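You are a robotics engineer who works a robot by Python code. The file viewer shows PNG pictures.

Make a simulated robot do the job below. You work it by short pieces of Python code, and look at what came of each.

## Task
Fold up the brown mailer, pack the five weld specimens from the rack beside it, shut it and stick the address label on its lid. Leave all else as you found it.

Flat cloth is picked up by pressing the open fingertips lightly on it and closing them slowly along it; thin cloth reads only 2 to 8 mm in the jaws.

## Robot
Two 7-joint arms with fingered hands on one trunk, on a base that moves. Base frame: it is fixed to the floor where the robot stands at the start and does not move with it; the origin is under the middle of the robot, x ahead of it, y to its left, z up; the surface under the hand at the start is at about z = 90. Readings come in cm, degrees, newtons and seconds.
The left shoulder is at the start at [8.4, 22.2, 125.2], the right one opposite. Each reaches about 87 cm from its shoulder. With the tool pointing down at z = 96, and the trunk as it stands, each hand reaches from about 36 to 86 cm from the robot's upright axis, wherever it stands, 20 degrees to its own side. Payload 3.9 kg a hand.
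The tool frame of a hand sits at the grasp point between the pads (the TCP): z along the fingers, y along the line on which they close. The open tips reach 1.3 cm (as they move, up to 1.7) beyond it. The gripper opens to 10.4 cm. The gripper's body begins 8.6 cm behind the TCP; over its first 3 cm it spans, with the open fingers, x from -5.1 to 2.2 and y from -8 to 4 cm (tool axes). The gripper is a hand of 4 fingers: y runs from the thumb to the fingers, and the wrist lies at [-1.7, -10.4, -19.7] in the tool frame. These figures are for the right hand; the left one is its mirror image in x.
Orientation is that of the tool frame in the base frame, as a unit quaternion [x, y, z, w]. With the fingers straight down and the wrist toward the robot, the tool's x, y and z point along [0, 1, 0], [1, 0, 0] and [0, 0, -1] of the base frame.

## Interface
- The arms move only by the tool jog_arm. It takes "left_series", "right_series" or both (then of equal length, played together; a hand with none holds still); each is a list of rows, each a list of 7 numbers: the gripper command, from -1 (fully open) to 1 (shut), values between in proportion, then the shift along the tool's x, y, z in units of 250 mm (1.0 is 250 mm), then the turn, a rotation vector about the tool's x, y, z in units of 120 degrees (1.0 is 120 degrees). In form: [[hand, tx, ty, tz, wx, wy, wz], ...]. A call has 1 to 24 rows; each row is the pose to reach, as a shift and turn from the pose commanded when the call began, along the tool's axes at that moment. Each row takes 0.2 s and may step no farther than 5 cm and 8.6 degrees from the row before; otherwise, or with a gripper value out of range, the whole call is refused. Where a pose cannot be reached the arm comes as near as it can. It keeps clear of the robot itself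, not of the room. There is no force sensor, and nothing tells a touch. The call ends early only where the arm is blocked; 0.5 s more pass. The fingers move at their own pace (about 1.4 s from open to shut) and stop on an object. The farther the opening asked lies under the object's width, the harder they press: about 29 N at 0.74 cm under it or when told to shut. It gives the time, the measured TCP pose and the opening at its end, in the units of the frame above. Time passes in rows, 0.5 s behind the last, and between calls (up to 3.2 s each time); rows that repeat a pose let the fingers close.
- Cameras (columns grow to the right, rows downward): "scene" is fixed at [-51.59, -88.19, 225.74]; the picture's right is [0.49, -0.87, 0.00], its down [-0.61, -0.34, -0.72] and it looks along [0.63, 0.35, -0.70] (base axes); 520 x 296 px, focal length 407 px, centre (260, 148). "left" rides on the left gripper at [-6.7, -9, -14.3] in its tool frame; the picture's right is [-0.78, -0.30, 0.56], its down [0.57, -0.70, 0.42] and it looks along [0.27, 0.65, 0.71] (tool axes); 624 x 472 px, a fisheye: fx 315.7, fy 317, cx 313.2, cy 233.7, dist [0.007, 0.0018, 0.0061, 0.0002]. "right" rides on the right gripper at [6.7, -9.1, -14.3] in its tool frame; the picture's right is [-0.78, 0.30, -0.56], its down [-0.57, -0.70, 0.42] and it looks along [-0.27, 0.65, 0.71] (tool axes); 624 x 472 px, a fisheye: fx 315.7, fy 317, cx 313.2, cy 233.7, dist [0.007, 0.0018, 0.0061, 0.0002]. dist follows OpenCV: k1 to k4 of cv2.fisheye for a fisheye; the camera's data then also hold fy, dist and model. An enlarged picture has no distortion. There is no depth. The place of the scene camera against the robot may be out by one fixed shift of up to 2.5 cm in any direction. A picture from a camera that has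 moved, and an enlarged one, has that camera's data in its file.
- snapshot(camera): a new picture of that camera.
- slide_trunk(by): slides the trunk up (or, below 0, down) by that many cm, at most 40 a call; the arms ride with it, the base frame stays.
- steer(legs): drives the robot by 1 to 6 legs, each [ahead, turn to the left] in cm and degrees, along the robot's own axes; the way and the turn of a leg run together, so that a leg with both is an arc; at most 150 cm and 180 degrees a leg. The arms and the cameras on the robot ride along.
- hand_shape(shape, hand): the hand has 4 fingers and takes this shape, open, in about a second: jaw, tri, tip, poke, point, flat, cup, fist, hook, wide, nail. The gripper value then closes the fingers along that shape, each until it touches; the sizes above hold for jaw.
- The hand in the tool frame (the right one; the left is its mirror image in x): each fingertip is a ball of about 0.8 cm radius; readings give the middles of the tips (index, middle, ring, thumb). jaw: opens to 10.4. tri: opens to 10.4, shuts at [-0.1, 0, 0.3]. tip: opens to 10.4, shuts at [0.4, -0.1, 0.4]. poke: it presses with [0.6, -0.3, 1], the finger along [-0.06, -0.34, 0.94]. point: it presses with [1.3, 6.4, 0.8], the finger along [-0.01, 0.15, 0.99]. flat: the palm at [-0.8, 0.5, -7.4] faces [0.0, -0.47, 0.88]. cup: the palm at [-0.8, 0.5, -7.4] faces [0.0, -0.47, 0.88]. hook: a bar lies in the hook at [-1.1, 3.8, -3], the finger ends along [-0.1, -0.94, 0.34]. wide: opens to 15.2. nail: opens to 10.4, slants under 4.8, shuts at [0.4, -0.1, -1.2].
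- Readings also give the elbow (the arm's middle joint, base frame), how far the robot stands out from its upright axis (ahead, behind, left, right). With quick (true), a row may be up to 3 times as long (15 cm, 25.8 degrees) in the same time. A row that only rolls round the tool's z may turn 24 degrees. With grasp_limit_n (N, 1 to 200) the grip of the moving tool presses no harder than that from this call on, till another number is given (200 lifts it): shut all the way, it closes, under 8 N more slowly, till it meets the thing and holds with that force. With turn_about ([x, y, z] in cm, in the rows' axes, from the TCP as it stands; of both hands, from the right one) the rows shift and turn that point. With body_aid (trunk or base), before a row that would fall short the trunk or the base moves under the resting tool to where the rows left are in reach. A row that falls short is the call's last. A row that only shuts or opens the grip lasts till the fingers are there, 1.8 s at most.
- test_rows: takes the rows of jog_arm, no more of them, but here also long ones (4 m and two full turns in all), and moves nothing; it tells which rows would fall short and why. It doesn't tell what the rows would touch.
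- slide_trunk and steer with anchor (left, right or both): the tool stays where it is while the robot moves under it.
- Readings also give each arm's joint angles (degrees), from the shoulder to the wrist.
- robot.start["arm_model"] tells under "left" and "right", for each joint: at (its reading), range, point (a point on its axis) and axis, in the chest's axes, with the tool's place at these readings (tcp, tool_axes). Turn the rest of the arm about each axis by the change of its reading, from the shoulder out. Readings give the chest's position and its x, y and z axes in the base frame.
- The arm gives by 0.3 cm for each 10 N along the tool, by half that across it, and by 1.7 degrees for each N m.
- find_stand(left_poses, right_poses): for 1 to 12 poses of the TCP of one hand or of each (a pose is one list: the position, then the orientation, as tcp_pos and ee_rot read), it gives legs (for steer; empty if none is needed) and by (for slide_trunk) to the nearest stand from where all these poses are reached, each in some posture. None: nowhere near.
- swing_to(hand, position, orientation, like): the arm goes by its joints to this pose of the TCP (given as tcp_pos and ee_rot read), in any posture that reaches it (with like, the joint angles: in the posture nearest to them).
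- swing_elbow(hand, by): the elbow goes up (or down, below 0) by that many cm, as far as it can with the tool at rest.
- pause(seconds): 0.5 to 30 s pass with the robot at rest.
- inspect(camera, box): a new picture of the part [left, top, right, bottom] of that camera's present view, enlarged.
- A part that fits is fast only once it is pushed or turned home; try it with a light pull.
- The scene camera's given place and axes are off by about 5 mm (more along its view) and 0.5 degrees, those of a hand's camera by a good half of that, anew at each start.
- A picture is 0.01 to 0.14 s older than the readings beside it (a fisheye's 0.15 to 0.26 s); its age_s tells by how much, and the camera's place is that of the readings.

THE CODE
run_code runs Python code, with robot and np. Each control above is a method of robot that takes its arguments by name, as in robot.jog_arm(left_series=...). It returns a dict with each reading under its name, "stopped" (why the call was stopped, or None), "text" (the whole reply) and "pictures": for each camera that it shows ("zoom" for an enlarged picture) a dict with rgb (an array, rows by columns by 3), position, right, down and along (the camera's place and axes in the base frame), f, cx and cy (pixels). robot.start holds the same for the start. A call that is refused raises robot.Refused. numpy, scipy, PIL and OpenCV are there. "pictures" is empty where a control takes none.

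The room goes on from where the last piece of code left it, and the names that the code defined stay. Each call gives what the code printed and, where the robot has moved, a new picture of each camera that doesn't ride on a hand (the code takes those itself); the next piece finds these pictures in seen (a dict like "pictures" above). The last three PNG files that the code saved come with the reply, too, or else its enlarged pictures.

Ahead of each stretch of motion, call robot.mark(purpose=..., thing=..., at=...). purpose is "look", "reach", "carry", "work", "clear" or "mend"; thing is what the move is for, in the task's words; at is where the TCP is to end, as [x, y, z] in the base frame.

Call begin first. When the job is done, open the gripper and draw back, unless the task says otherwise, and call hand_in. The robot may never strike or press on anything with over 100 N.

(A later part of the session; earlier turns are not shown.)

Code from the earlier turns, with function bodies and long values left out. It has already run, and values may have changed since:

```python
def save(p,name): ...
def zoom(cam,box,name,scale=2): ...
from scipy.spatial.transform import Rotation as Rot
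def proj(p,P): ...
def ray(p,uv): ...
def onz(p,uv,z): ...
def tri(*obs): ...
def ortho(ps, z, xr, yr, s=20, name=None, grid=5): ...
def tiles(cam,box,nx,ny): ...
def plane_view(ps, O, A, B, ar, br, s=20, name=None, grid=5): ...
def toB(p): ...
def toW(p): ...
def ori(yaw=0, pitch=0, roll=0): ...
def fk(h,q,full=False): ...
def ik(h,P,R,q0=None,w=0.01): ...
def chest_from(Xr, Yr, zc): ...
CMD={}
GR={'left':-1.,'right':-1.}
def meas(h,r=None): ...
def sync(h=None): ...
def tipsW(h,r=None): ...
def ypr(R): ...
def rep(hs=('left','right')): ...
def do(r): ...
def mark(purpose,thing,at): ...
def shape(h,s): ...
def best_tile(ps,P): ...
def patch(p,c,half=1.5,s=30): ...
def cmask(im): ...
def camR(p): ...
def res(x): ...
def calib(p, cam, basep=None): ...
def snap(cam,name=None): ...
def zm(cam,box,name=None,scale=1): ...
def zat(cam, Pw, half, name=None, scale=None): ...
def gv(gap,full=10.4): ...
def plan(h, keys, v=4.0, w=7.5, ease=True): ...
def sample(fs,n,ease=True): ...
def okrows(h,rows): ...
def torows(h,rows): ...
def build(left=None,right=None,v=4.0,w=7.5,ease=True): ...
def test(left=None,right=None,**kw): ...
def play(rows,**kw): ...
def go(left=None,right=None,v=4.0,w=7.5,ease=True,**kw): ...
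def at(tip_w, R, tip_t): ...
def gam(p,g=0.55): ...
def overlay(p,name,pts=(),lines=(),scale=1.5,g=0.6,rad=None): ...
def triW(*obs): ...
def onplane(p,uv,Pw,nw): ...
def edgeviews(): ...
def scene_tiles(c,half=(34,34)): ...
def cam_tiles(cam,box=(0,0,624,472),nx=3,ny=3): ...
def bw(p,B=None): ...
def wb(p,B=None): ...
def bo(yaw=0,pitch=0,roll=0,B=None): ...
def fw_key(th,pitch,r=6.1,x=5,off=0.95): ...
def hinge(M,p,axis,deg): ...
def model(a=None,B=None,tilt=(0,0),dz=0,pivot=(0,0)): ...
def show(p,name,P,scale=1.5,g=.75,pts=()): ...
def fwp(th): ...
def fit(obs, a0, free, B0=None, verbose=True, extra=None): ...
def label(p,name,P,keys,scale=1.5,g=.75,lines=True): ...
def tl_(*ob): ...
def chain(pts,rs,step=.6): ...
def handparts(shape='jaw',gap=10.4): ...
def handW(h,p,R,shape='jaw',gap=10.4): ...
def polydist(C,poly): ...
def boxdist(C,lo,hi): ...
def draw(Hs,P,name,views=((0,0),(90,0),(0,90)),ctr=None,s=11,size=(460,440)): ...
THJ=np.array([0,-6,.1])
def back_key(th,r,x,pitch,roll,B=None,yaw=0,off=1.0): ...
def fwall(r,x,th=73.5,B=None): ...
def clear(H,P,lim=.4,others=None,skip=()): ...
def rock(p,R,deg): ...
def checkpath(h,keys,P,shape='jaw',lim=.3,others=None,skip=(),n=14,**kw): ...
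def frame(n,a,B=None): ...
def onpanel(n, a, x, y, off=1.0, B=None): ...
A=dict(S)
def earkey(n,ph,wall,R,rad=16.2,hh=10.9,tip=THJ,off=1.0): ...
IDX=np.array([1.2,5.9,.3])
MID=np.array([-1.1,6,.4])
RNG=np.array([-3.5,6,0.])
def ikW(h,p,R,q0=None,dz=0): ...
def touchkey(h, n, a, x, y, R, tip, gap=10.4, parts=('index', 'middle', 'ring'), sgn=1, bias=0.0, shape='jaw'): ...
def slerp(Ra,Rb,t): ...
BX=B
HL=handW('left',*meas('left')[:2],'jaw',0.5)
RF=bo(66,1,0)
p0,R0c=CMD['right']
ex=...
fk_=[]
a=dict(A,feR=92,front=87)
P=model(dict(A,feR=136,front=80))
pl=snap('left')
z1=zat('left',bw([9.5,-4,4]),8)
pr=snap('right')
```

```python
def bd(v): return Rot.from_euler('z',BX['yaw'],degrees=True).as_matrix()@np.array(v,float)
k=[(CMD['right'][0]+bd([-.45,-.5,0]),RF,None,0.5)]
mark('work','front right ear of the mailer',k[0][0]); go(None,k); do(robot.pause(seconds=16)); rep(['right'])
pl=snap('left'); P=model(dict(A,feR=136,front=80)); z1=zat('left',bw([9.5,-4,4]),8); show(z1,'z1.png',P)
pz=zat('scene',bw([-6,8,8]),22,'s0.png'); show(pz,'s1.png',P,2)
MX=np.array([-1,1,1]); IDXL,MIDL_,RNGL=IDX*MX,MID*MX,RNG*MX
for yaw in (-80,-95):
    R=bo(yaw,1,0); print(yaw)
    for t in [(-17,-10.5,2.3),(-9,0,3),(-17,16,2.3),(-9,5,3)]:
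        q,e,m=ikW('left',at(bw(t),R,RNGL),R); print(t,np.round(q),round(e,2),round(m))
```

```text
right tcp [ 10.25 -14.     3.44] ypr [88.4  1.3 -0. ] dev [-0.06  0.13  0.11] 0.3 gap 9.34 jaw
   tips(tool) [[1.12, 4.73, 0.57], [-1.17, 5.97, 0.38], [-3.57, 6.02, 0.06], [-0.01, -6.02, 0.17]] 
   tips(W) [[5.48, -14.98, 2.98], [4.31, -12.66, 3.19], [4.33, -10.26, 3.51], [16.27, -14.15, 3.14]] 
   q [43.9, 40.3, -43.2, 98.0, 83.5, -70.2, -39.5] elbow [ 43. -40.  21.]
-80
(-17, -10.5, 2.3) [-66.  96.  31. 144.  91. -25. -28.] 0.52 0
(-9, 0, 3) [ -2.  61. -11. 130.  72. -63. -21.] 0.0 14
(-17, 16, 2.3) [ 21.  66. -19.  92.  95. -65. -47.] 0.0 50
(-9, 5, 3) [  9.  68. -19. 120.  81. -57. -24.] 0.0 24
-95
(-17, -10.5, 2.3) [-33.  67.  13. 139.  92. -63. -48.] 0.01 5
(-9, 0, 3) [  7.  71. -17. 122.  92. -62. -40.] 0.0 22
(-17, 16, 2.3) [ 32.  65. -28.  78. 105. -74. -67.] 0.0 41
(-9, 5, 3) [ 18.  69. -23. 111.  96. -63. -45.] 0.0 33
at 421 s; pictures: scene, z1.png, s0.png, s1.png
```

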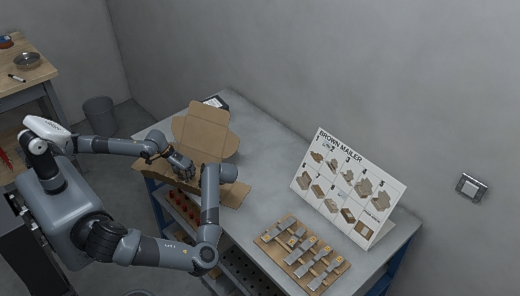

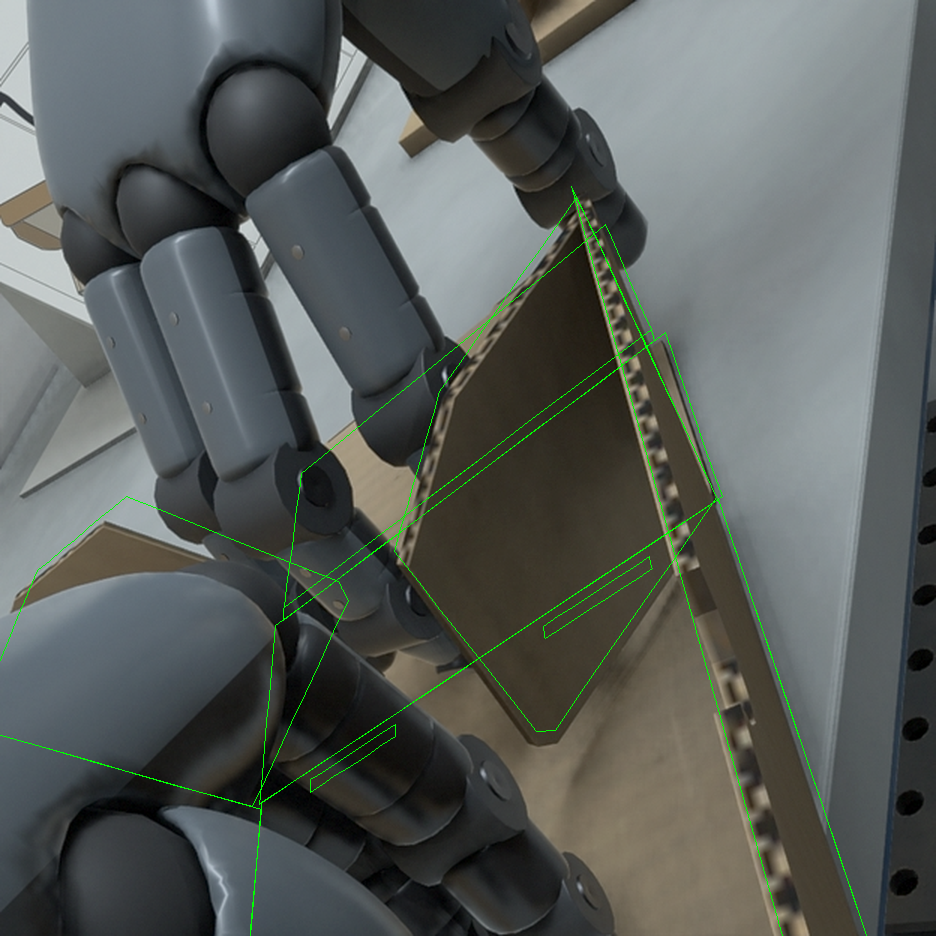

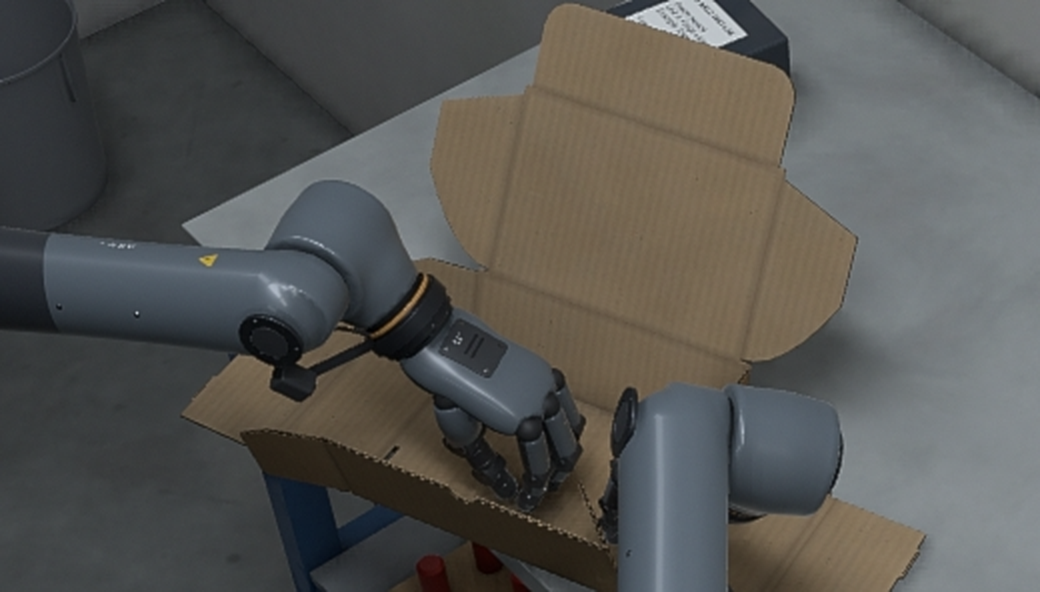

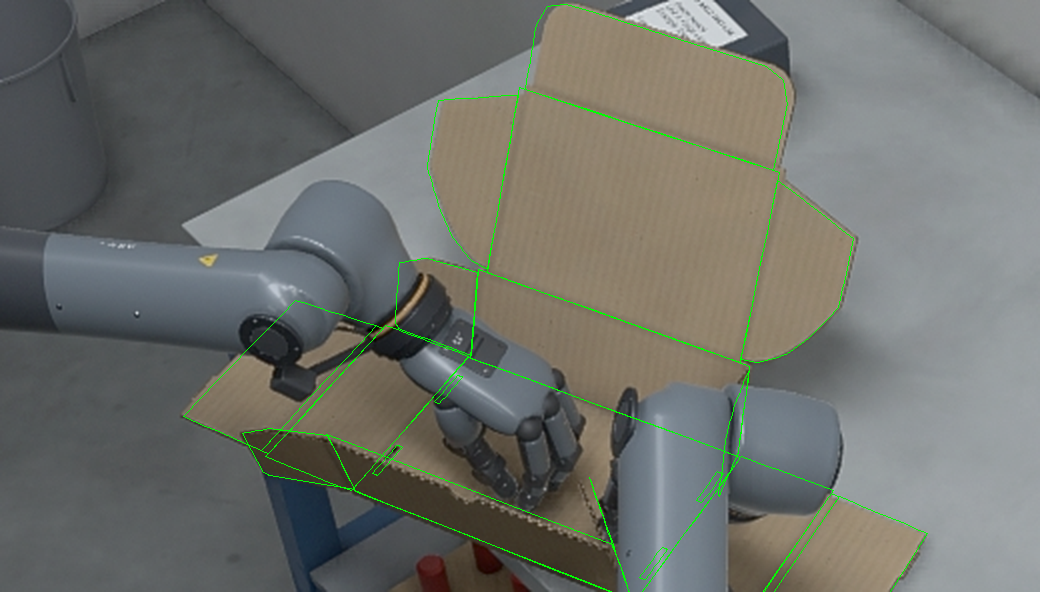

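```python
def pairpath(kl,kr,P,lim=0.5,n=30,skip=(),sl='jaw',sr='jaw',**kw):
    fl=plan('left',kl,**kw)[0] if kl else (lambda t:(*CMD['left'],GR['left'])); fr=plan('right',kr,**kw)[0] if kr else (lambda t:(*CMD['right'],GR['right']))
    for t in np.linspace(0,1,n):
        (p1,R1,g1),(p2,R2,g2)=fl(t),fr(t); H1=handW('left',p1,R1,sl,(1-g1)/2*10.4); H2=handW('right',p2,R2,sr,(1-g2)/2*10.4)
        s1=clear(H1,P,lim,H2,skip) if kl else ''; s2=clear(H2,P,lim,None if kl else H1,skip) if kr else ''
        if s1 or s2: print('  t=%.2f'%t,'L',np.round(wb(p1),1),s1,'| R',np.round(wb(p2),1),s2)
A.update(feR=72,front=81,back=69)
kr1=[(at(bw(t),RF,IDX),RF,None,v) for t,v in [((10.4,-3.3,3.4),.9),((11.8,-3.0,5.2),1.2),((12.8,-3.0,8.0),1.6),((12.6,-2.6,9.6),2)]]
RH=bo(70,0,0); g6=gv(6)
kr2=[(bw([11.5,-2.5,10.0]),slerp(RF,RH,.5),gv(8)),(bw([5.2,-1.0,8.2]),RH,g6),(bw([4.4,-0.8,3.2]),RH,g6)]
RLb=bo(-92,1,0); pL,RL0=CMD['left']
kl=[(pL+bd([-2.5,1,6]),slerp(RL0,RLb,.15),None),(bw([-12,2.5,9]),slerp(RL0,RLb,.5),gv(4)),(at(bw([-21.3,7,6.5]),RLb,IDXL),RLb,-1),(at(bw([-20,11.8,4]),RLb,IDXL),RLb,-1),(at(bw([-17.3,11.9,2.6]),RLb,IDXL),RLb,-1)]
sv=dict(CMD); CMD['right']=kr1[-1][:2]
pairpath(kl,kr2,model(A),skip=('table',))
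test(kl,kr2); CMD.update(sv)
print(clear(handW('right',bw([4.4,-.8,1.3]),RH,'jaw',6),model(A),1.5))
```

```text
t=0.00 L [-0.6 -2.7  0.8] index-base -0.7; middle-base -0.7; ring-base -0.3; thumb-base -0.7 | R [18.5 -3.9  9.8] 
12 rows: every row is in reach
left fingertips at the last pose, as now bent (base frame): [[50.2, 21.3, 92.3], [52.1, 21.5, 92.4], [54.0, 21.4, 92.7], [51.0, 23.3, 92.5]]
right fingertips at the last pose, as now bent (base frame): [[36.8, 2.9, 86.3], [39.3, 3.5, 86.4], [41.6, 2.8, 86.8], [34.9, -7.7, 86.7]]
index-base -0.1; index-table 0.2; middle-base -0.2; middle-table 0.1; ring-base 0.2; ring-table 0.5; thumb-base 0.0; thumb-table 0.3
at 423 s; pictures: scene
```

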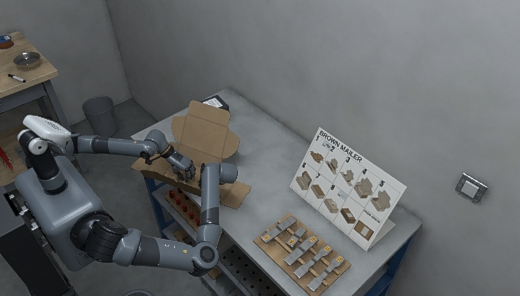

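```python
mark('clear','front right ear of the mailer',kr1[-1][0]); go(None,kr1)
kr2b=kr2+[(bw([4.4,-0.8,1.7]),RH,g6,1.5),(bw([4.4,-0.8,0.8]),RH,g6,0.8)]
mark('reach','back left ear of the mailer (right hand holds the floor)',kl[-1][0]); go(kl,kr2b)
rep()
P=model(A); pl=snap('left'); show(pl,'l0.png',P); pr=snap('right'); show(pr,'r0.png',P); pz=zat('scene',bw([0,3,5]),24); show(pz,'s1.png',P,2)
```

```text
left tcp [-31.62 -10.71   2.75] ypr [-69.6   1.3   0.2] dev [-0.12  0.11 -0.05] 0.3 gap 10.21 jaw
   tips(tool) [[-1.2, 5.9, 0.25], [1.14, 6.0, 0.3], [3.46, 5.98, 0.1], [0.02, -5.93, 0.13]] 
   tips(W) [[-25.67, -9.77, 2.63], [-26.39, -7.54, 2.59], [-27.22, -5.38, 2.79], [-37.18, -12.76, 2.49]] 
   q [29.7, 61.6, -21.8, 78.7, 99.7, -75.5, -64.0] elbow [-40. -48.  25.]
right tcp [ -0.79 -13.06   1.54] ypr [92.4  0.1 -0.1] dev [-0.15  0.27  0.74] 0.2 gap 5.85 jaw
   tips(tool) [[0.97, 3.59, 0.38], [-1.09, 3.56, 0.39], [-3.33, 3.95, -0.03], [-0.03, -3.75, 0.27]] 
   tips(W) [[-4.34, -14.17, 1.17], [-4.39, -12.12, 1.16], [-4.88, -9.89, 1.58], [2.95, -12.87, 1.26]] 
   q [52.6, 23.8, -51.1, 83.5, 77.8, -67.7, -38.4] elbow [ 34. -36.  21.]
at 429 s; pictures: scene, l0.png, r0.png, s1.png
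```

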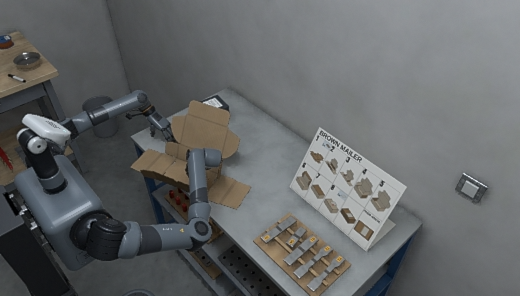

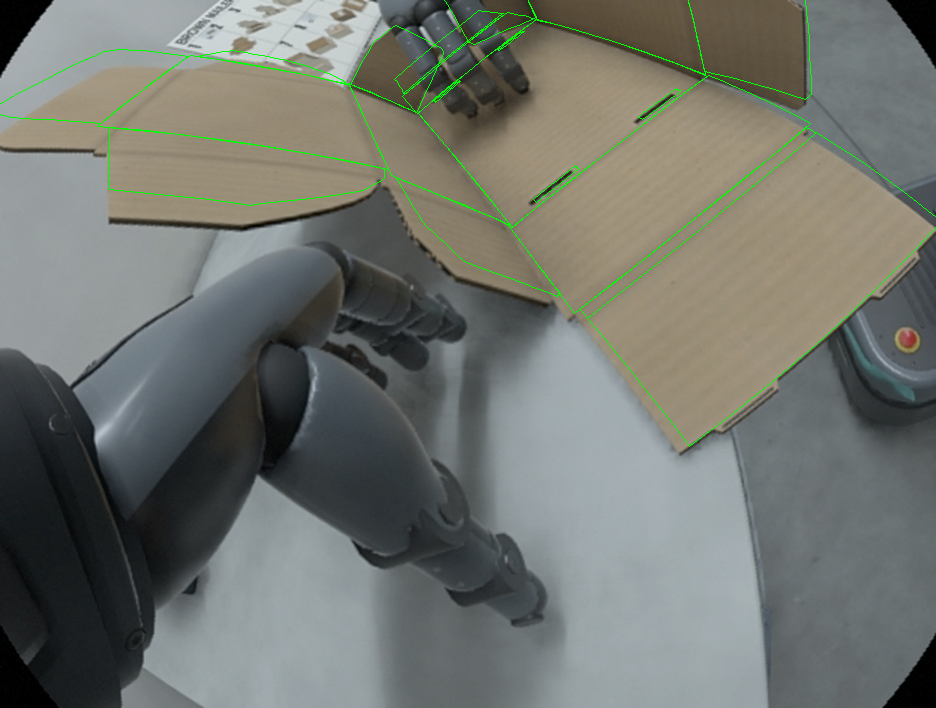

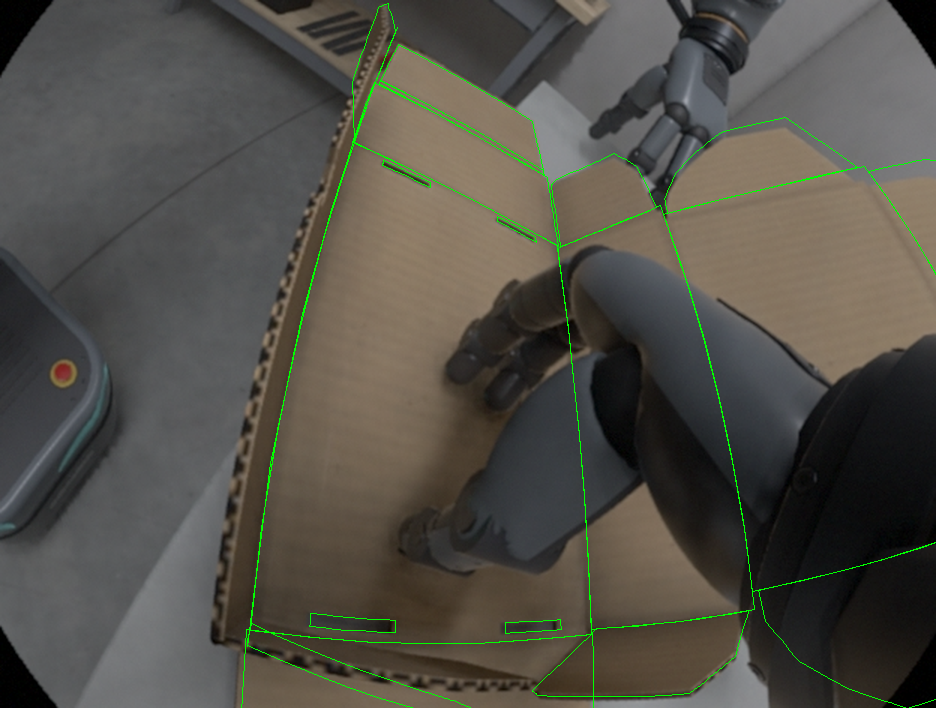

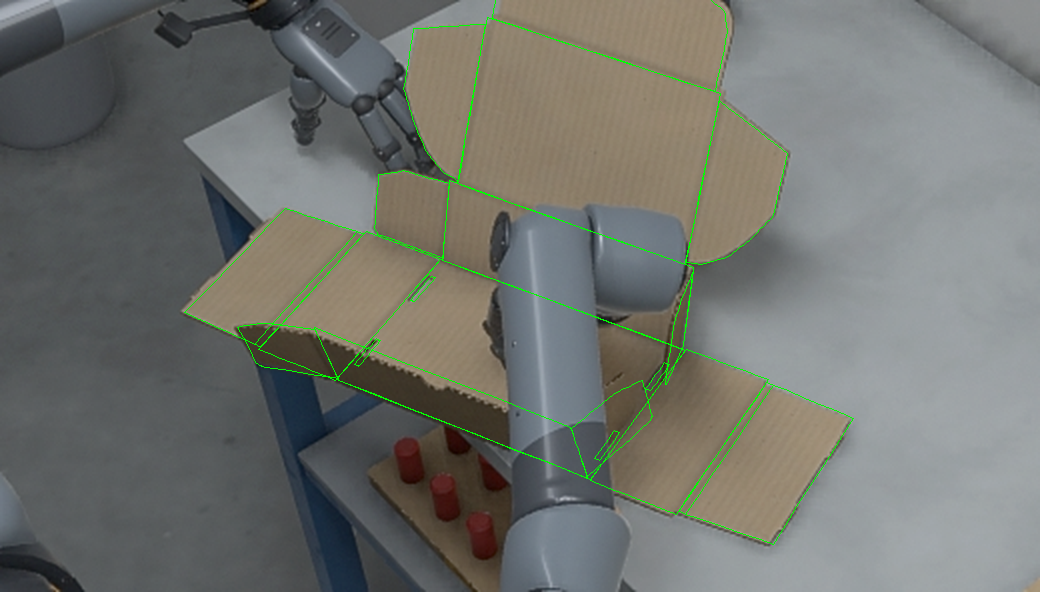

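```python
obs=[(pl,1.5,'inL',2,(681,453)),(pl,1.5,'sideL',2,(571,320)),(pl,1.5,'back',0,(513,228)),(pl,1.5,'beL',2,(551,302)),(pl,1.5,'beL',3,(457,278)),(pl,1.5,'dustL',4,(243,224)),(pl,1.5,'dustL',5,(109,220)),(pl,1.5,'front',0,(705,75)),(pl,1.5,'feL',2,(806,100)),
 (pr,1.5,'inL',1,(400,44)),(pr,1.5,'inL',2,(533,122)),(pr,1.5,'beL',3,(613,155)),(pr,1.5,'dustL',5,(787,128)),(pr,1.5,'front',2,(216,636)),(pr,1.5,'beR',3,(540,693)),(pr,1.5,'beR',4,(690,692)),
 (pz,2,'inR',2,(851,420)),(pz,2,'inR',1,(772,545)),(pz,2,'inL',1,(183,311)),(pz,2,'dustR',5,(790,153)),(pz,2,'front',3,(316,330))]
S,B,P=fit(obs,A,['cx','cy','yaw','back','lid','front','feL','beL','beR'])
BX=B; A.update({k:S[k] for k in('back','lid','front','feL','beL','beR')}); A['feR']=80
HR=handW('right',*meas('right'),'jaw',6)
RLb=bo(-92,1,0); bk_=[]
for ph,w,rad,tip,hh in [(0,72,17.1,IDXL,2.3),(8,84,17.1,IDXL,2.3),(28,87,17.1,IDXL,2.3),(50,86,17.2,IDXL,2.2),(72,83,17.4,IDXL,2.0),(94,80,15.0,RNGL,1.9),(116,76,16.0,RNGL,1.8),(136,73,16.4,RNGL,1.8)]:
    a=dict(A,beL=ph,back=w); p=touchkey('left','beL',a,-rad,7.45+hh,RLb,tip); bk_.append((p,RLb,None,1.8))
    q,e,m=ikW('left',p,RLb)
    print(ph,[np.round(wb(p+RLb@t),1) for t in (IDXL,RNGL,THJ)],np.round(q),round(m),clear(handW('left',p,RLb),model(a),1.2,HR))
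```

```text
{'cx': -5.11, 'cy': -14.29, 'yaw': 22.05, 'back': 76.9, 'lid': -26.69, 'front': 78.46, 'feL': -7.88, 'beL': -5.72, 'beR': 74.95} res [0.17 0.16 0.2  0.35 0.65 0.66 0.33 0.09 0.12 0.14 0.12 0.27 0.44 0.16
 3.17 1.31 0.07 0.14 0.13 0.31 0.41]
0 [array([-17.1,  10.4,   1.6]), array([-16.8,  15.1,   1.9]), array([-29. ,  12. ,   1.6])] [ 28.  65. -25.  82. 103. -72. -63.] 43 index-beL 0.0; index-table 0.8; middle-table 0.7; ring-table 1.1; thumb-table 0.8
8 [array([-17.2,   8.2,   2.4]), array([-17. ,  12.9,   2.7]), array([-29.1,   9.8,   2.4])] [ 23.  67. -21.  90. 103. -71. -60.] 44 index-beL 0.0
28 [array([-16.9,   5.8,   2.6]), array([-16.6,  10.5,   2.9]), array([-28.7,   7.4,   2.6])] [ 17.  69. -18.  97. 102. -69. -57.] 46 index-beL 0.0
50 [array([-15.9,   3.9,   2.6]), array([-15.6,   8.6,   2.9]), array([-27.8,   5.5,   2.6])] [ 14.  70. -16. 102. 101. -68. -54.] 42 index-beL 0.0; middle-beL 0.7
72 [array([-14.5,   2.6,   2.8]), array([-14.2,   7.3,   3.1]), array([-26.3,   4.2,   2.8])] [ 13.  70. -17. 106.  99. -66. -51.] 38 index-beL 0.2; middle-beL 0.0; ring-beL 1.1
94 [array([-13. ,  -0.3,   2.3]), array([-12.7,   4.3,   2.6]), array([-24.8,   1.3,   2.3])] [  9.  70. -16. 113.  97. -63. -47.] 31 middle-beL 0.0; middle-sideL 1.2; ring-beL 0.3
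116 [array([-10.8,  -1. ,   2.7]), array([-10.5,   3.7,   3. ]), array([-22.6,   0.6,   2.7])] [ 11.  70. -19. 115.  94. -62. -43.] 29 middle-beL 0.6; ring-beL 0.0
136 [array([-9. , -0.5,  2.8]), array([-8.8,  4.2,  3.1]), array([-20.9,   1.1,   2.8])] [ 15.  69. -22. 114.  93. -61. -41.] 30 ring-beL 0.0
at 429 s; pictures: none, as the robot has not moved
```

```python
obs[14]=(pr,1.5,'beR',2,(540,694)); obs[15]=(pr,1.5,'beR',3,(690,692))
S,B,P=fit(obs,dict(A,back=69,lid=-9),['cx','cy','yaw','back','lid','front','feL','beL','beR','dustL'])
BX=B; A.update({k:S[k] for k in('back','lid','front','feL','beL','beR','dustL')})
RLb=bo(-92,1,0); bk_=[]
for ph,w,rad,tip,hh in [(8,84,17.1,IDXL,2.3),(28,87,17.1,IDXL,2.3),(50,86,17.2,IDXL,2.2),(72,83,17.4,IDXL,2.0),(94,80,15.0,RNGL,2.1),(116,76,16.0,RNGL,1.8),(136,73,16.4,RNGL,1.8)]:
    a=dict(A,beL=ph,back=w); p=touchkey('left','beL',a,-rad,7.45+hh,RLb,tip); bk_.append((p,RLb,None,1.8))
    print(ph,[np.round(wb(p+RLb@t),1) for t in (IDXL,RNGL,THJ)],clear(handW('left',p,RLb),model(dict(a,lid=-5)),1.5,HR))
show(pl,'l0.png',model(A))
```

```text
{'cx': -5.1, 'cy': -14.3, 'yaw': 22.15, 'back': 68.21, 'lid': -11.05, 'front': 78.47, 'feL': -7.55, 'beL': -2.39, 'beR': 72.72, 'dustL': -2.7} res [0.23 0.2  0.18 0.09 0.24 0.14 0.1  0.08 0.1  0.1  0.07 0.38 0.11 0.16
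 0.03 0.06 0.09 0.1  0.11 0.05 0.41]
8 [array([-17.2,   8.2,   2.4]), array([-17. ,  12.9,   2.7]), array([-29.1,   9.8,   2.4])] index-beL 0.0; index-sideL 1.4
28 [array([-16.9,   5.8,   2.6]), array([-16.6,  10.5,   2.9]), array([-28.7,   7.4,   2.6])] index-beL 0.0; index-sideL 1.5; middle-beL 1.5; middle-sideL 1.5
50 [array([-15.9,   3.9,   2.6]), array([-15.6,   8.6,   2.9]), array([-27.8,   5.5,   2.6])] index-beL 0.0; middle-beL 0.7; middle-sideL 1.5
72 [array([-14.5,   2.6,   2.8]), array([-14.2,   7.3,   3.1]), array([-26.3,   4.2,   2.8])] index-beL 0.2; middle-beL 0.0; ring-beL 1.1; ring-dustL 1.3; palm-dustL 1.3
94 [array([-13. ,  -0.3,   2.5]), array([-12.7,   4.4,   2.8]), array([-24.8,   1.3,   2.5])] index-beL 1.3; index-sideL 1.5; middle-beL 0.0; middle-sideL 1.4; ring-beL 0.3; thumb-inL 1.5
116 [array([-10.8,  -1. ,   2.7]), array([-10.5,   3.7,   3. ]), array([-22.6,   0.6,   2.7])] middle-beL 0.6; ring-beL 0.0
136 [array([-9. , -0.5,  2.8]), array([-8.8,  4.2,  3.1]), array([-20.9,   1.1,   2.8])] middle-beL 1.5; ring-beL 0.0
at 429 s; pictures: l0.png
```

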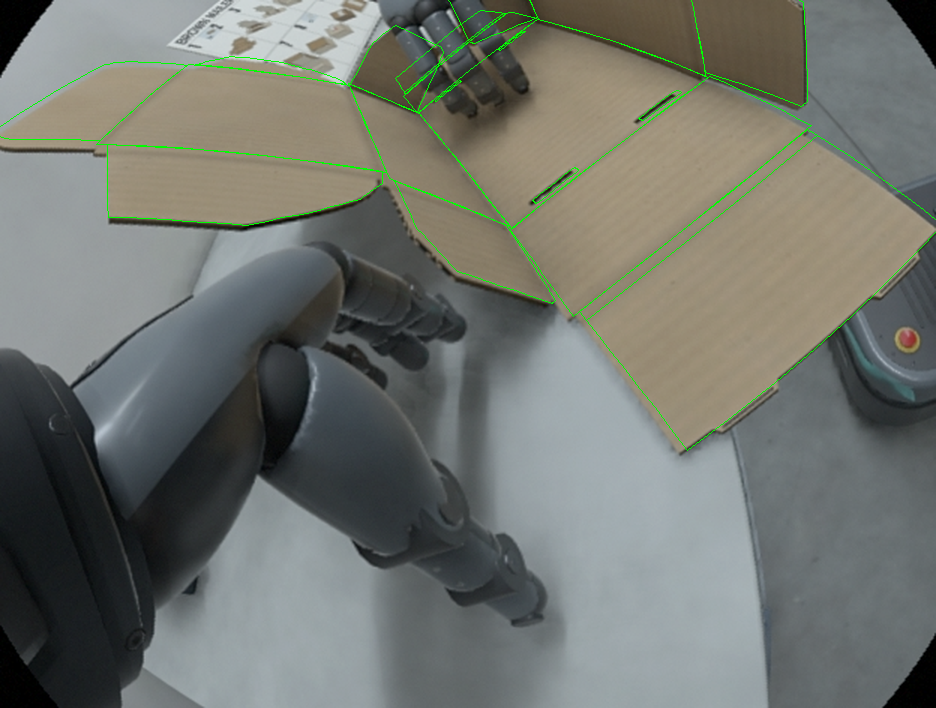

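```python
mark('work','back left ear of the mailer',bk_[-1][0])
go(bk_[:4],None); rep()
P=model(dict(A,beL=72,back=83)); pl=snap('left'); show(pl,'l0.png',P); pr=snap('right'); show(pr,'r0.png',P)
```

```text
left tcp [-25.48 -18.16   3.02] ypr [-70.    1.1   0.2] dev [-0.06  0.12  0.04] 0.3 gap 10.13 jaw
   tips(tool) [[-1.2, 5.9, 0.25], [1.14, 6.0, 0.3], [3.46, 5.98, 0.1], [0.02, -5.93, 0.13]] 
   tips(W) [[-19.52, -17.27, 2.88], [-20.22, -15.04, 2.84], [-21.04, -12.87, 3.05], [-31.06, -20.17, 2.77]] 
   q [13.0, 70.8, -17.4, 105.8, 100.1, -65.0, -51.7] elbow [-43. -54.  26.]
right tcp [ -0.83 -13.06   1.53] ypr [92.4  0.1 -0.1] dev [-0.19  0.27  0.73] 0.2 gap 5.91 jaw
   tips(tool) [[0.97, 3.59, 0.38], [-1.16, 3.72, 0.4], [-3.33, 3.95, -0.03], [-0.03, -3.75, 0.27]] 
   tips(W) [[-4.38, -14.18, 1.16], [-4.6, -12.06, 1.14], [-4.92, -9.9, 1.57], [2.91, -12.87, 1.25]] 
   q [52.6, 23.8, -51.1, 83.6, 77.8, -67.7, -38.4] elbow [ 34. -37.  20.]
at 432 s; pictures: scene, l0.png, r0.png
```

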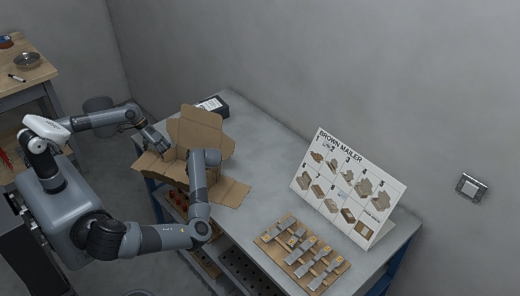

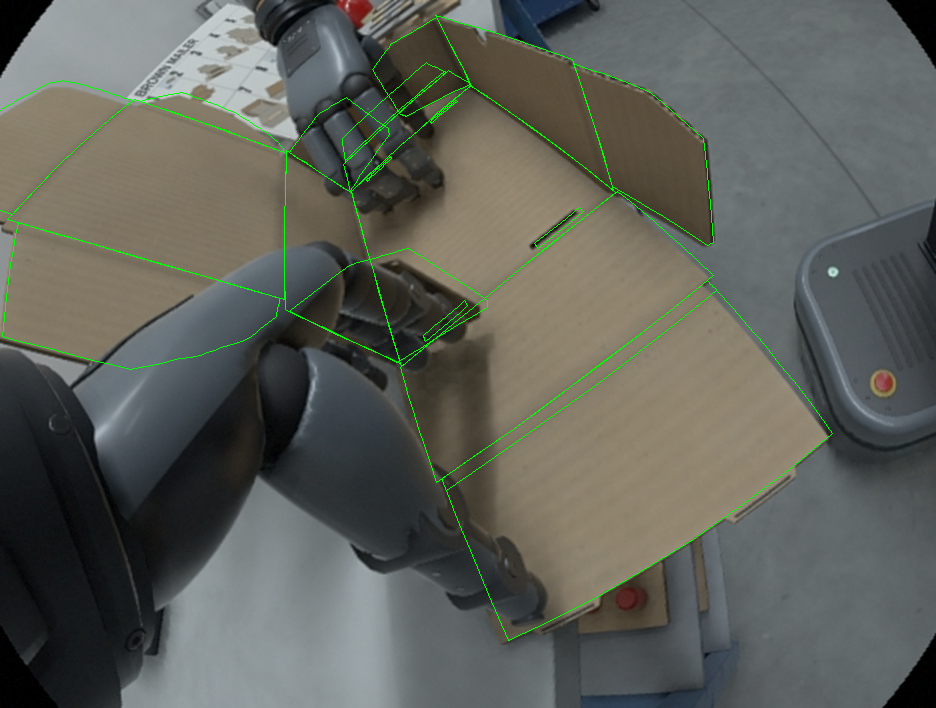

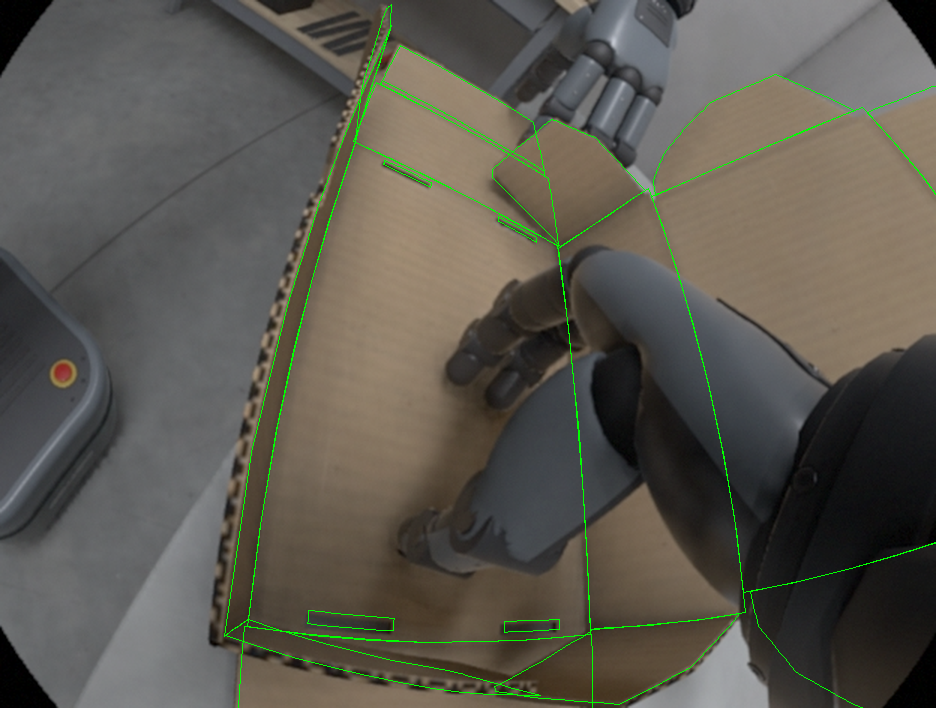

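```python
go(bk_[4:],None); rep(['left'])
P=model(dict(A,beL=136,back=73)); pl=snap('left'); show(pl,'l0.png',P); z2=zat('right',bw([-9,5,4]),9); show(z2,'z2.png',P)
```

```text
left tcp [-19.17 -18.96   2.79] ypr [-70.    1.1   0.2] dev [ 0.07  0.16 -0.16] 0.3 gap 10.19 jaw
   tips(tool) [[-1.2, 5.9, 0.25], [1.14, 6.0, 0.3], [3.5, 5.93, 0.04], [0.02, -5.93, 0.13]] 
   tips(W) [[-13.21, -18.07, 2.65], [-13.91, -15.84, 2.61], [-14.79, -13.65, 2.88], [-24.75, -20.96, 2.54]] 
   q [14.7, 68.6, -21.9, 113.7, 92.7, -61.6, -41.3] elbow [-43. -54.  24.]
at 434 s; pictures: scene, l0.png, z2.png
```

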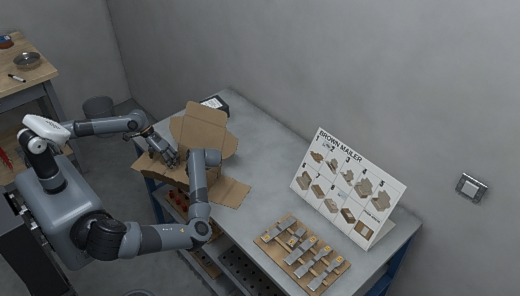

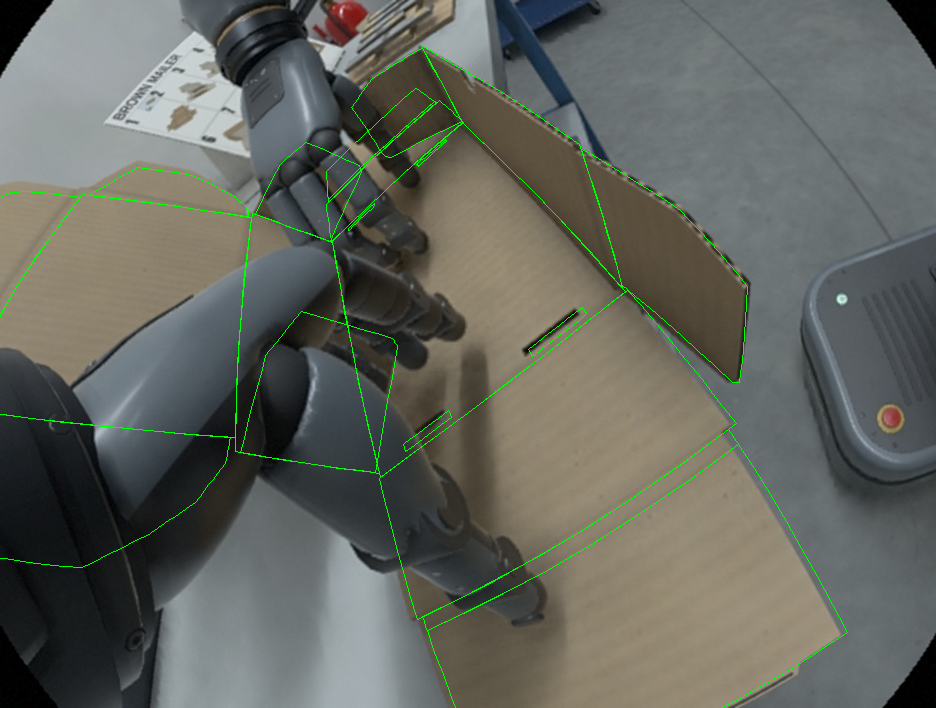

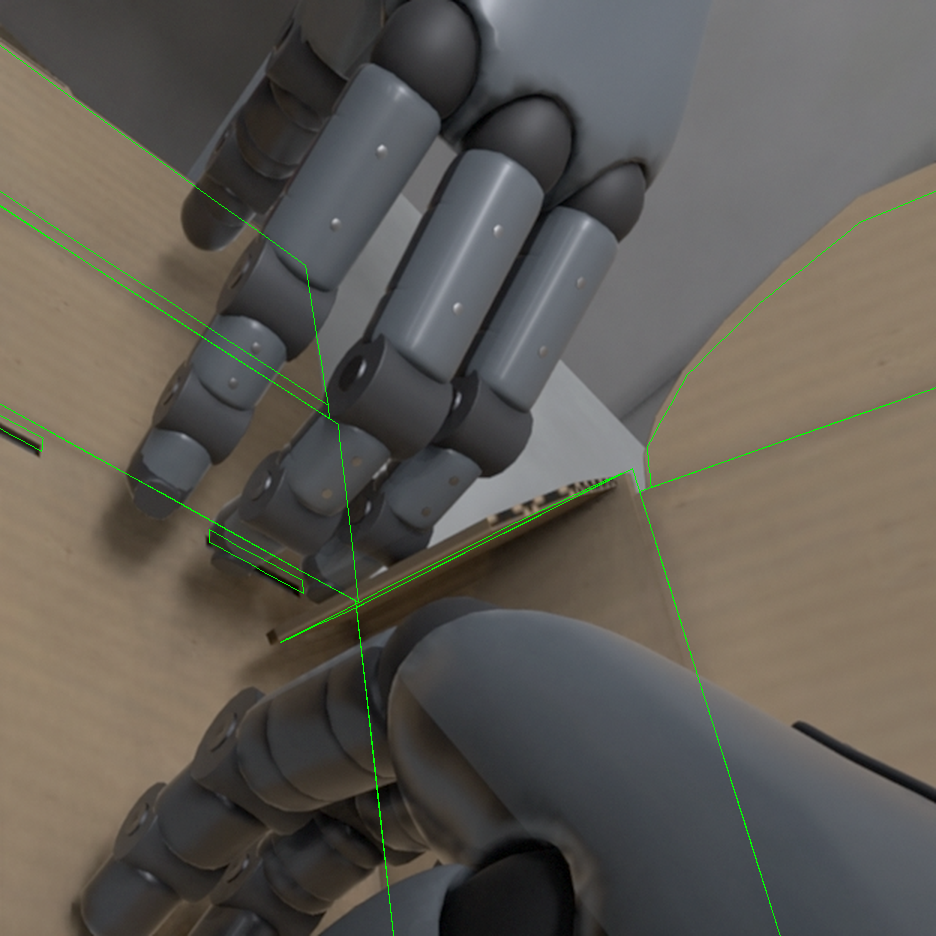

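```python
A.update(beL=74,back=69)
relL=[(bk_[5][0],RLb,None,.9),(bk_[4][0],RLb,None,.9),(bk_[4][0]+bd([-1.9,-.2,.2]),RLb,None,1.2)]
RLf=bo(-98,1,0)
trL=[(at(bw([-19.5,1,3.6]),RLb,RNGL),RLb),(at(bw([-21.2,-5.5,3.6]),RLf,RNGL),RLf),(at(bw([-20.2,-10.6,3.2]),RLf,RNGL),RLf),(at(bw([-17.4,-11.0,2.6]),RLf,RNGL),RLf)]
pairpath(relL+trL,None,model(A),lim=.6,skip=('beL',))
fl_=[]
for ph,w,rad,tip,hh,yw in [(5,86,17.1,RNGL,2.2,-98),(25,89,17.1,RNGL,2.2,-96),(48,91,17.2,RNGL,2.3,-92),(70,89,15.6,MIDL_,2.3,-86),(92,86,15.0,IDXL,2.2,-80),(114,83,16.0,IDXL,2.1,-76),(137,80,16.4,IDXL,2.1,-74)]:
    R=bo(yw,1,0); a=dict(A,feL=ph,front=w); p=touchkey('left','feL',a,-rad,-7.45-hh,R,tip); fl_.append((p,R,None,1.8))
    q,e,m=ikW('left',p,R)
    print(ph,[np.round(wb(p+R@t),1) for t in (IDXL,RNGL,THJ)],np.round(q),round(m),clear(handW('left',p,R),model(a),1.0,HR))
test(relL+trL+fl_,None)
```

```text
t=1.00 L [-23.8 -13.6   2.5] ring-feL 0.4 | R [ 4.5 -0.8  0.8] 
5 [array([-17.9, -13.2,   2. ]), array([-17.2,  -8.5,   2.3]), array([-29.6, -10.3,   2. ])] [-17. 111. -10. 131. 134. -33. -71.] 13 ring-feL 0.0
25 [array([-17.6, -10.8,   2.1]), array([-17. ,  -6.1,   2.4]), array([-29.3,  -8.3,   2.1])] [-22.  75.   6. 130.  99. -60. -52.] 14 ring-feL 0.0
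48 [array([-16.4,  -8.6,   2.1]), array([-16.1,  -3.9,   2.4]), array([-28.2,  -7. ,   2.1])] [-18.  75.   2. 129.  96. -58. -46.] 15 middle-sideL 0.9; ring-feL 0.0
70 [array([-14.6,  -6.6,   2.6]), array([-14.8,  -1.9,   2.9]), array([-26.5,  -6.3,   2.6])] [-14.  73.  -1. 129.  90. -57. -37.] 15 middle-feL 0.2; ring-feL 0.0
92 [array([-12.7,  -4.2,   2.6]), array([-13.4,   0.5,   2.9]), array([-24.6,  -5.1,   2.6])] [ -9.  68.  -5. 128.  81. -58. -28.] 16 index-feL 0.3; middle-feL 0.0; ring-beL 0.1
114 [array([-10.7,  -3.3,   2.8]), array([-11.7,   1.2,   3.1]), array([-22.5,  -5.1,   2.8])] [ -6.  63.  -8. 129.  73. -60. -20.] 15 index-feL 0.0; middle-feL 0.9; ring-beL 0.9
137 [array([-8.7, -3.9,  2.9]), array([-9.9,  0.6,  3.2]), array([-20.5,  -6.1,   2.9])] [ -5.  58.  -9. 131.  66. -64. -15.] 13 index-feL 0.0
22 rows: every row is in reach
left fingertips at the last pose, as now bent (base frame): [[34.7, 6.9, 92.8], [36.9, 7.6, 92.7], [39.2, 8.5, 93.1], [31.9, 18.6, 92.8]]
at 434 s; pictures: scene
```

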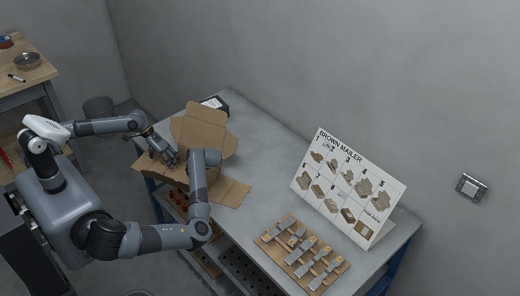

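```python
fl_[4]=(fl_[4][0]+bd([0,-.5,0]),)+fl_[4][1:]
trL[-1]=(trL[-1][0]+bd([0,-.3,0]),RLf); trL[-2]=(trL[-2][0]+bd([0,-.3,0]),RLf)
do(robot.pause(seconds=15))
mark('reach','front left ear of the mailer',trL[-1][0]); go(relL+trL,None)
mark('work','front left ear of the mailer',fl_[-1][0]); go(fl_[:3],None); rep()
P=model(dict(A,feL=48,front=91)); pl=snap('left'); show(pl,'l0.png',P); pr=snap('right'); show(pr,'r0.png',P)
```

```text
left tcp [-23.08 -29.42   2.15] ypr [-70.   1.  -0.] dev [-0.11 -0.03 -0.15] 0.2 gap 10.19 jaw
   tips(tool) [[-1.2, 5.9, 0.25], [1.13, 5.86, 0.31], [3.55, 5.88, 0.13], [0.02, -5.93, 0.13]] 
   tips(W) [[-17.12, -28.53, 2.01], [-17.96, -26.35, 1.95], [-18.77, -24.07, 2.13], [-28.66, -31.42, 1.91]] 
   q [-17.6, 85.5, -0.9, 128.4, 104.3, -49.6, -48.8] elbow [-45. -63.  32.]
right tcp [ -0.83 -13.07   1.53] ypr [92.4  0.1 -0.1] dev [-0.19  0.26  0.73] 0.2 gap 5.96 jaw
   tips(tool) [[0.97, 3.59, 0.38], [-1.16, 3.72, 0.4], [-3.33, 3.95, -0.03], [-0.03, -3.75, 0.27]] 
   tips(W) [[-4.38, -14.19, 1.16], [-4.6, -12.06, 1.14], [-4.91, -9.91, 1.57], [2.92, -12.88, 1.25]] 
   q [53.2, 24.4, -51.7, 83.9, 78.5, -67.3, -38.0] elbow [ 34. -37.  20.]
at 453 s; pictures: scene, l0.png, r0.png
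```

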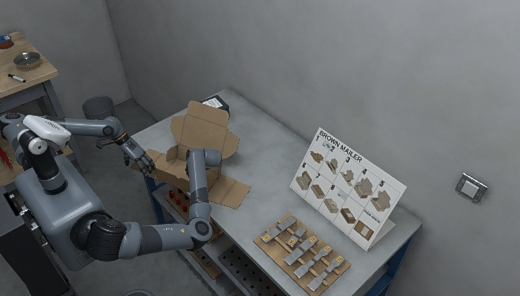

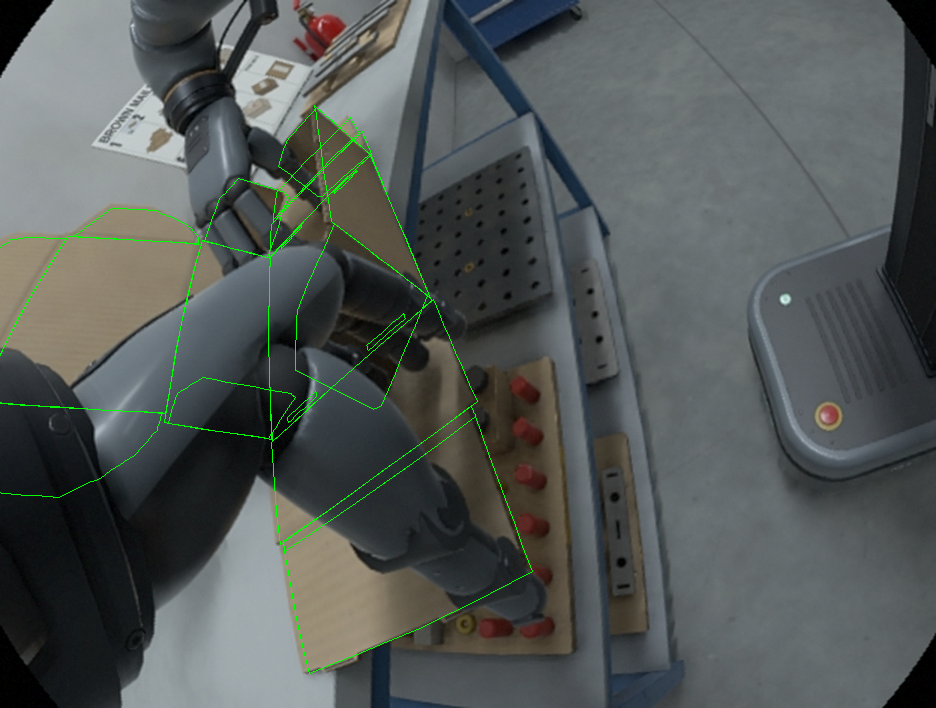

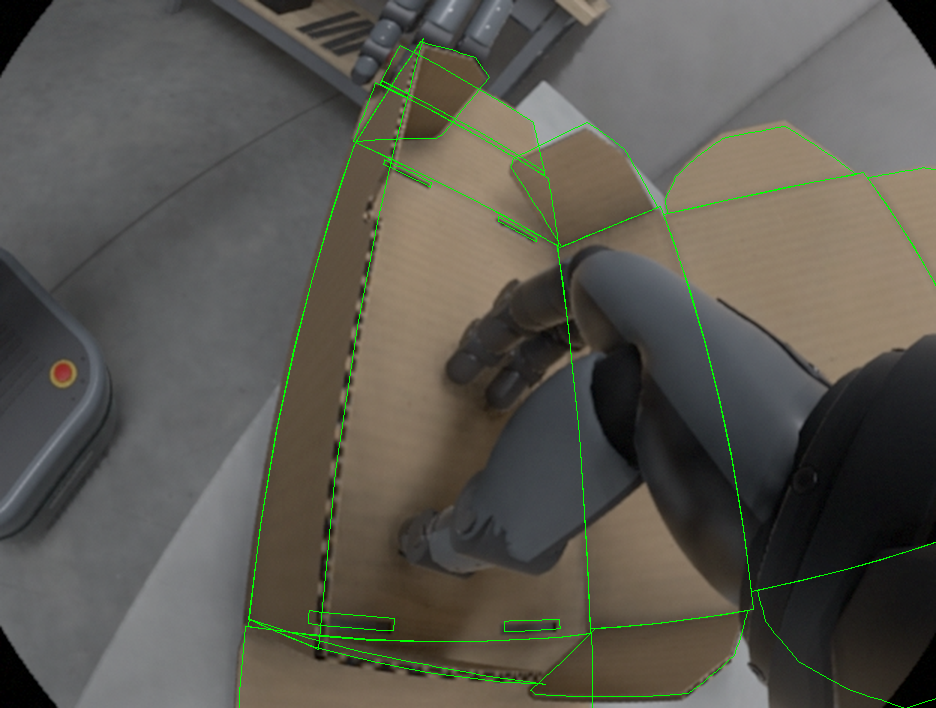

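```python
go(fl_[3:],None); rep(['left'])
P=model(dict(A,feL=136,front=80)); pl=snap('left'); show(pl,'l0.png',P); z2=zat('right',bw([-9,-3,4]),9); show(z2,'z2.png',P)
```

```text
left tcp [-17.23 -23.74   3.08] ypr [-51.8   1.1   0.1] dev [-0.15  0.19 -0.04] 0.1 gap 10.36 jaw
   tips(tool) [[-1.2, 5.9, 0.25], [1.15, 6.0, 0.45], [3.51, 6.0, 0.05], [0.02, -5.93, 0.13]] 
   tips(W) [[-11.85, -21.04, 2.94], [-13.22, -19.13, 2.74], [-14.68, -17.28, 3.14], [-21.91, -27.39, 2.84]] 
   q [0.9, 79.4, -20.4, 132.0, 74.3, -45.3, -8.5] elbow [-45. -59.  28.]
at 455 s; pictures: scene, l0.png, z2.png
```

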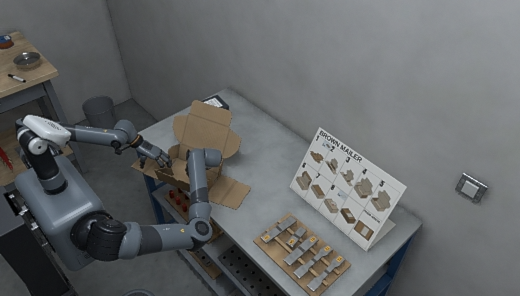

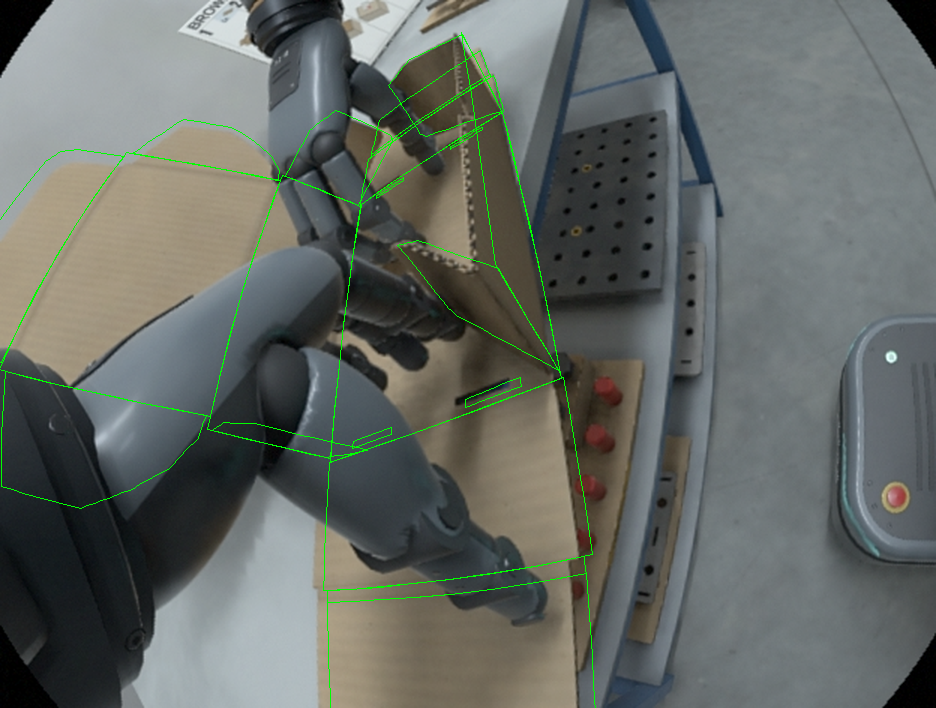

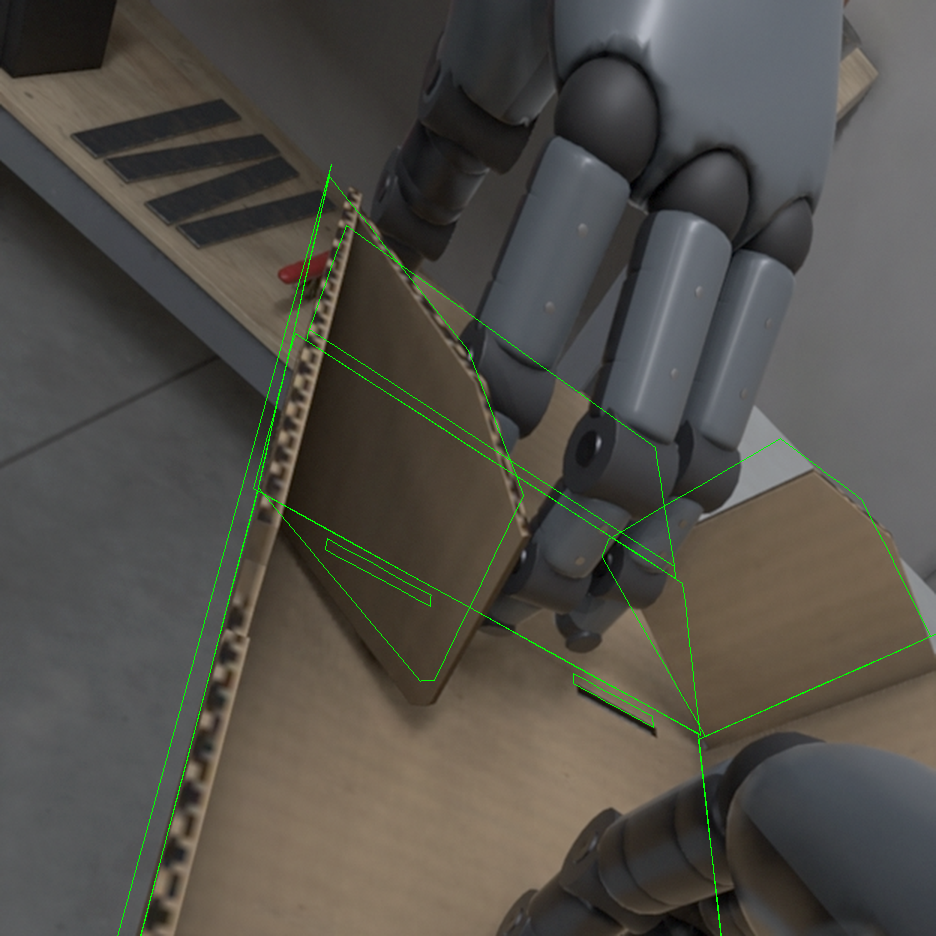

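```python
pl=snap('left'); pr=snap('right'); overlay(pl,'l0.png',(),[],1.5,.75); overlay(pr,'r0.png',(),[],1.5,.75)
```

```text
at 455 s; pictures: l0.png, r0.png
```

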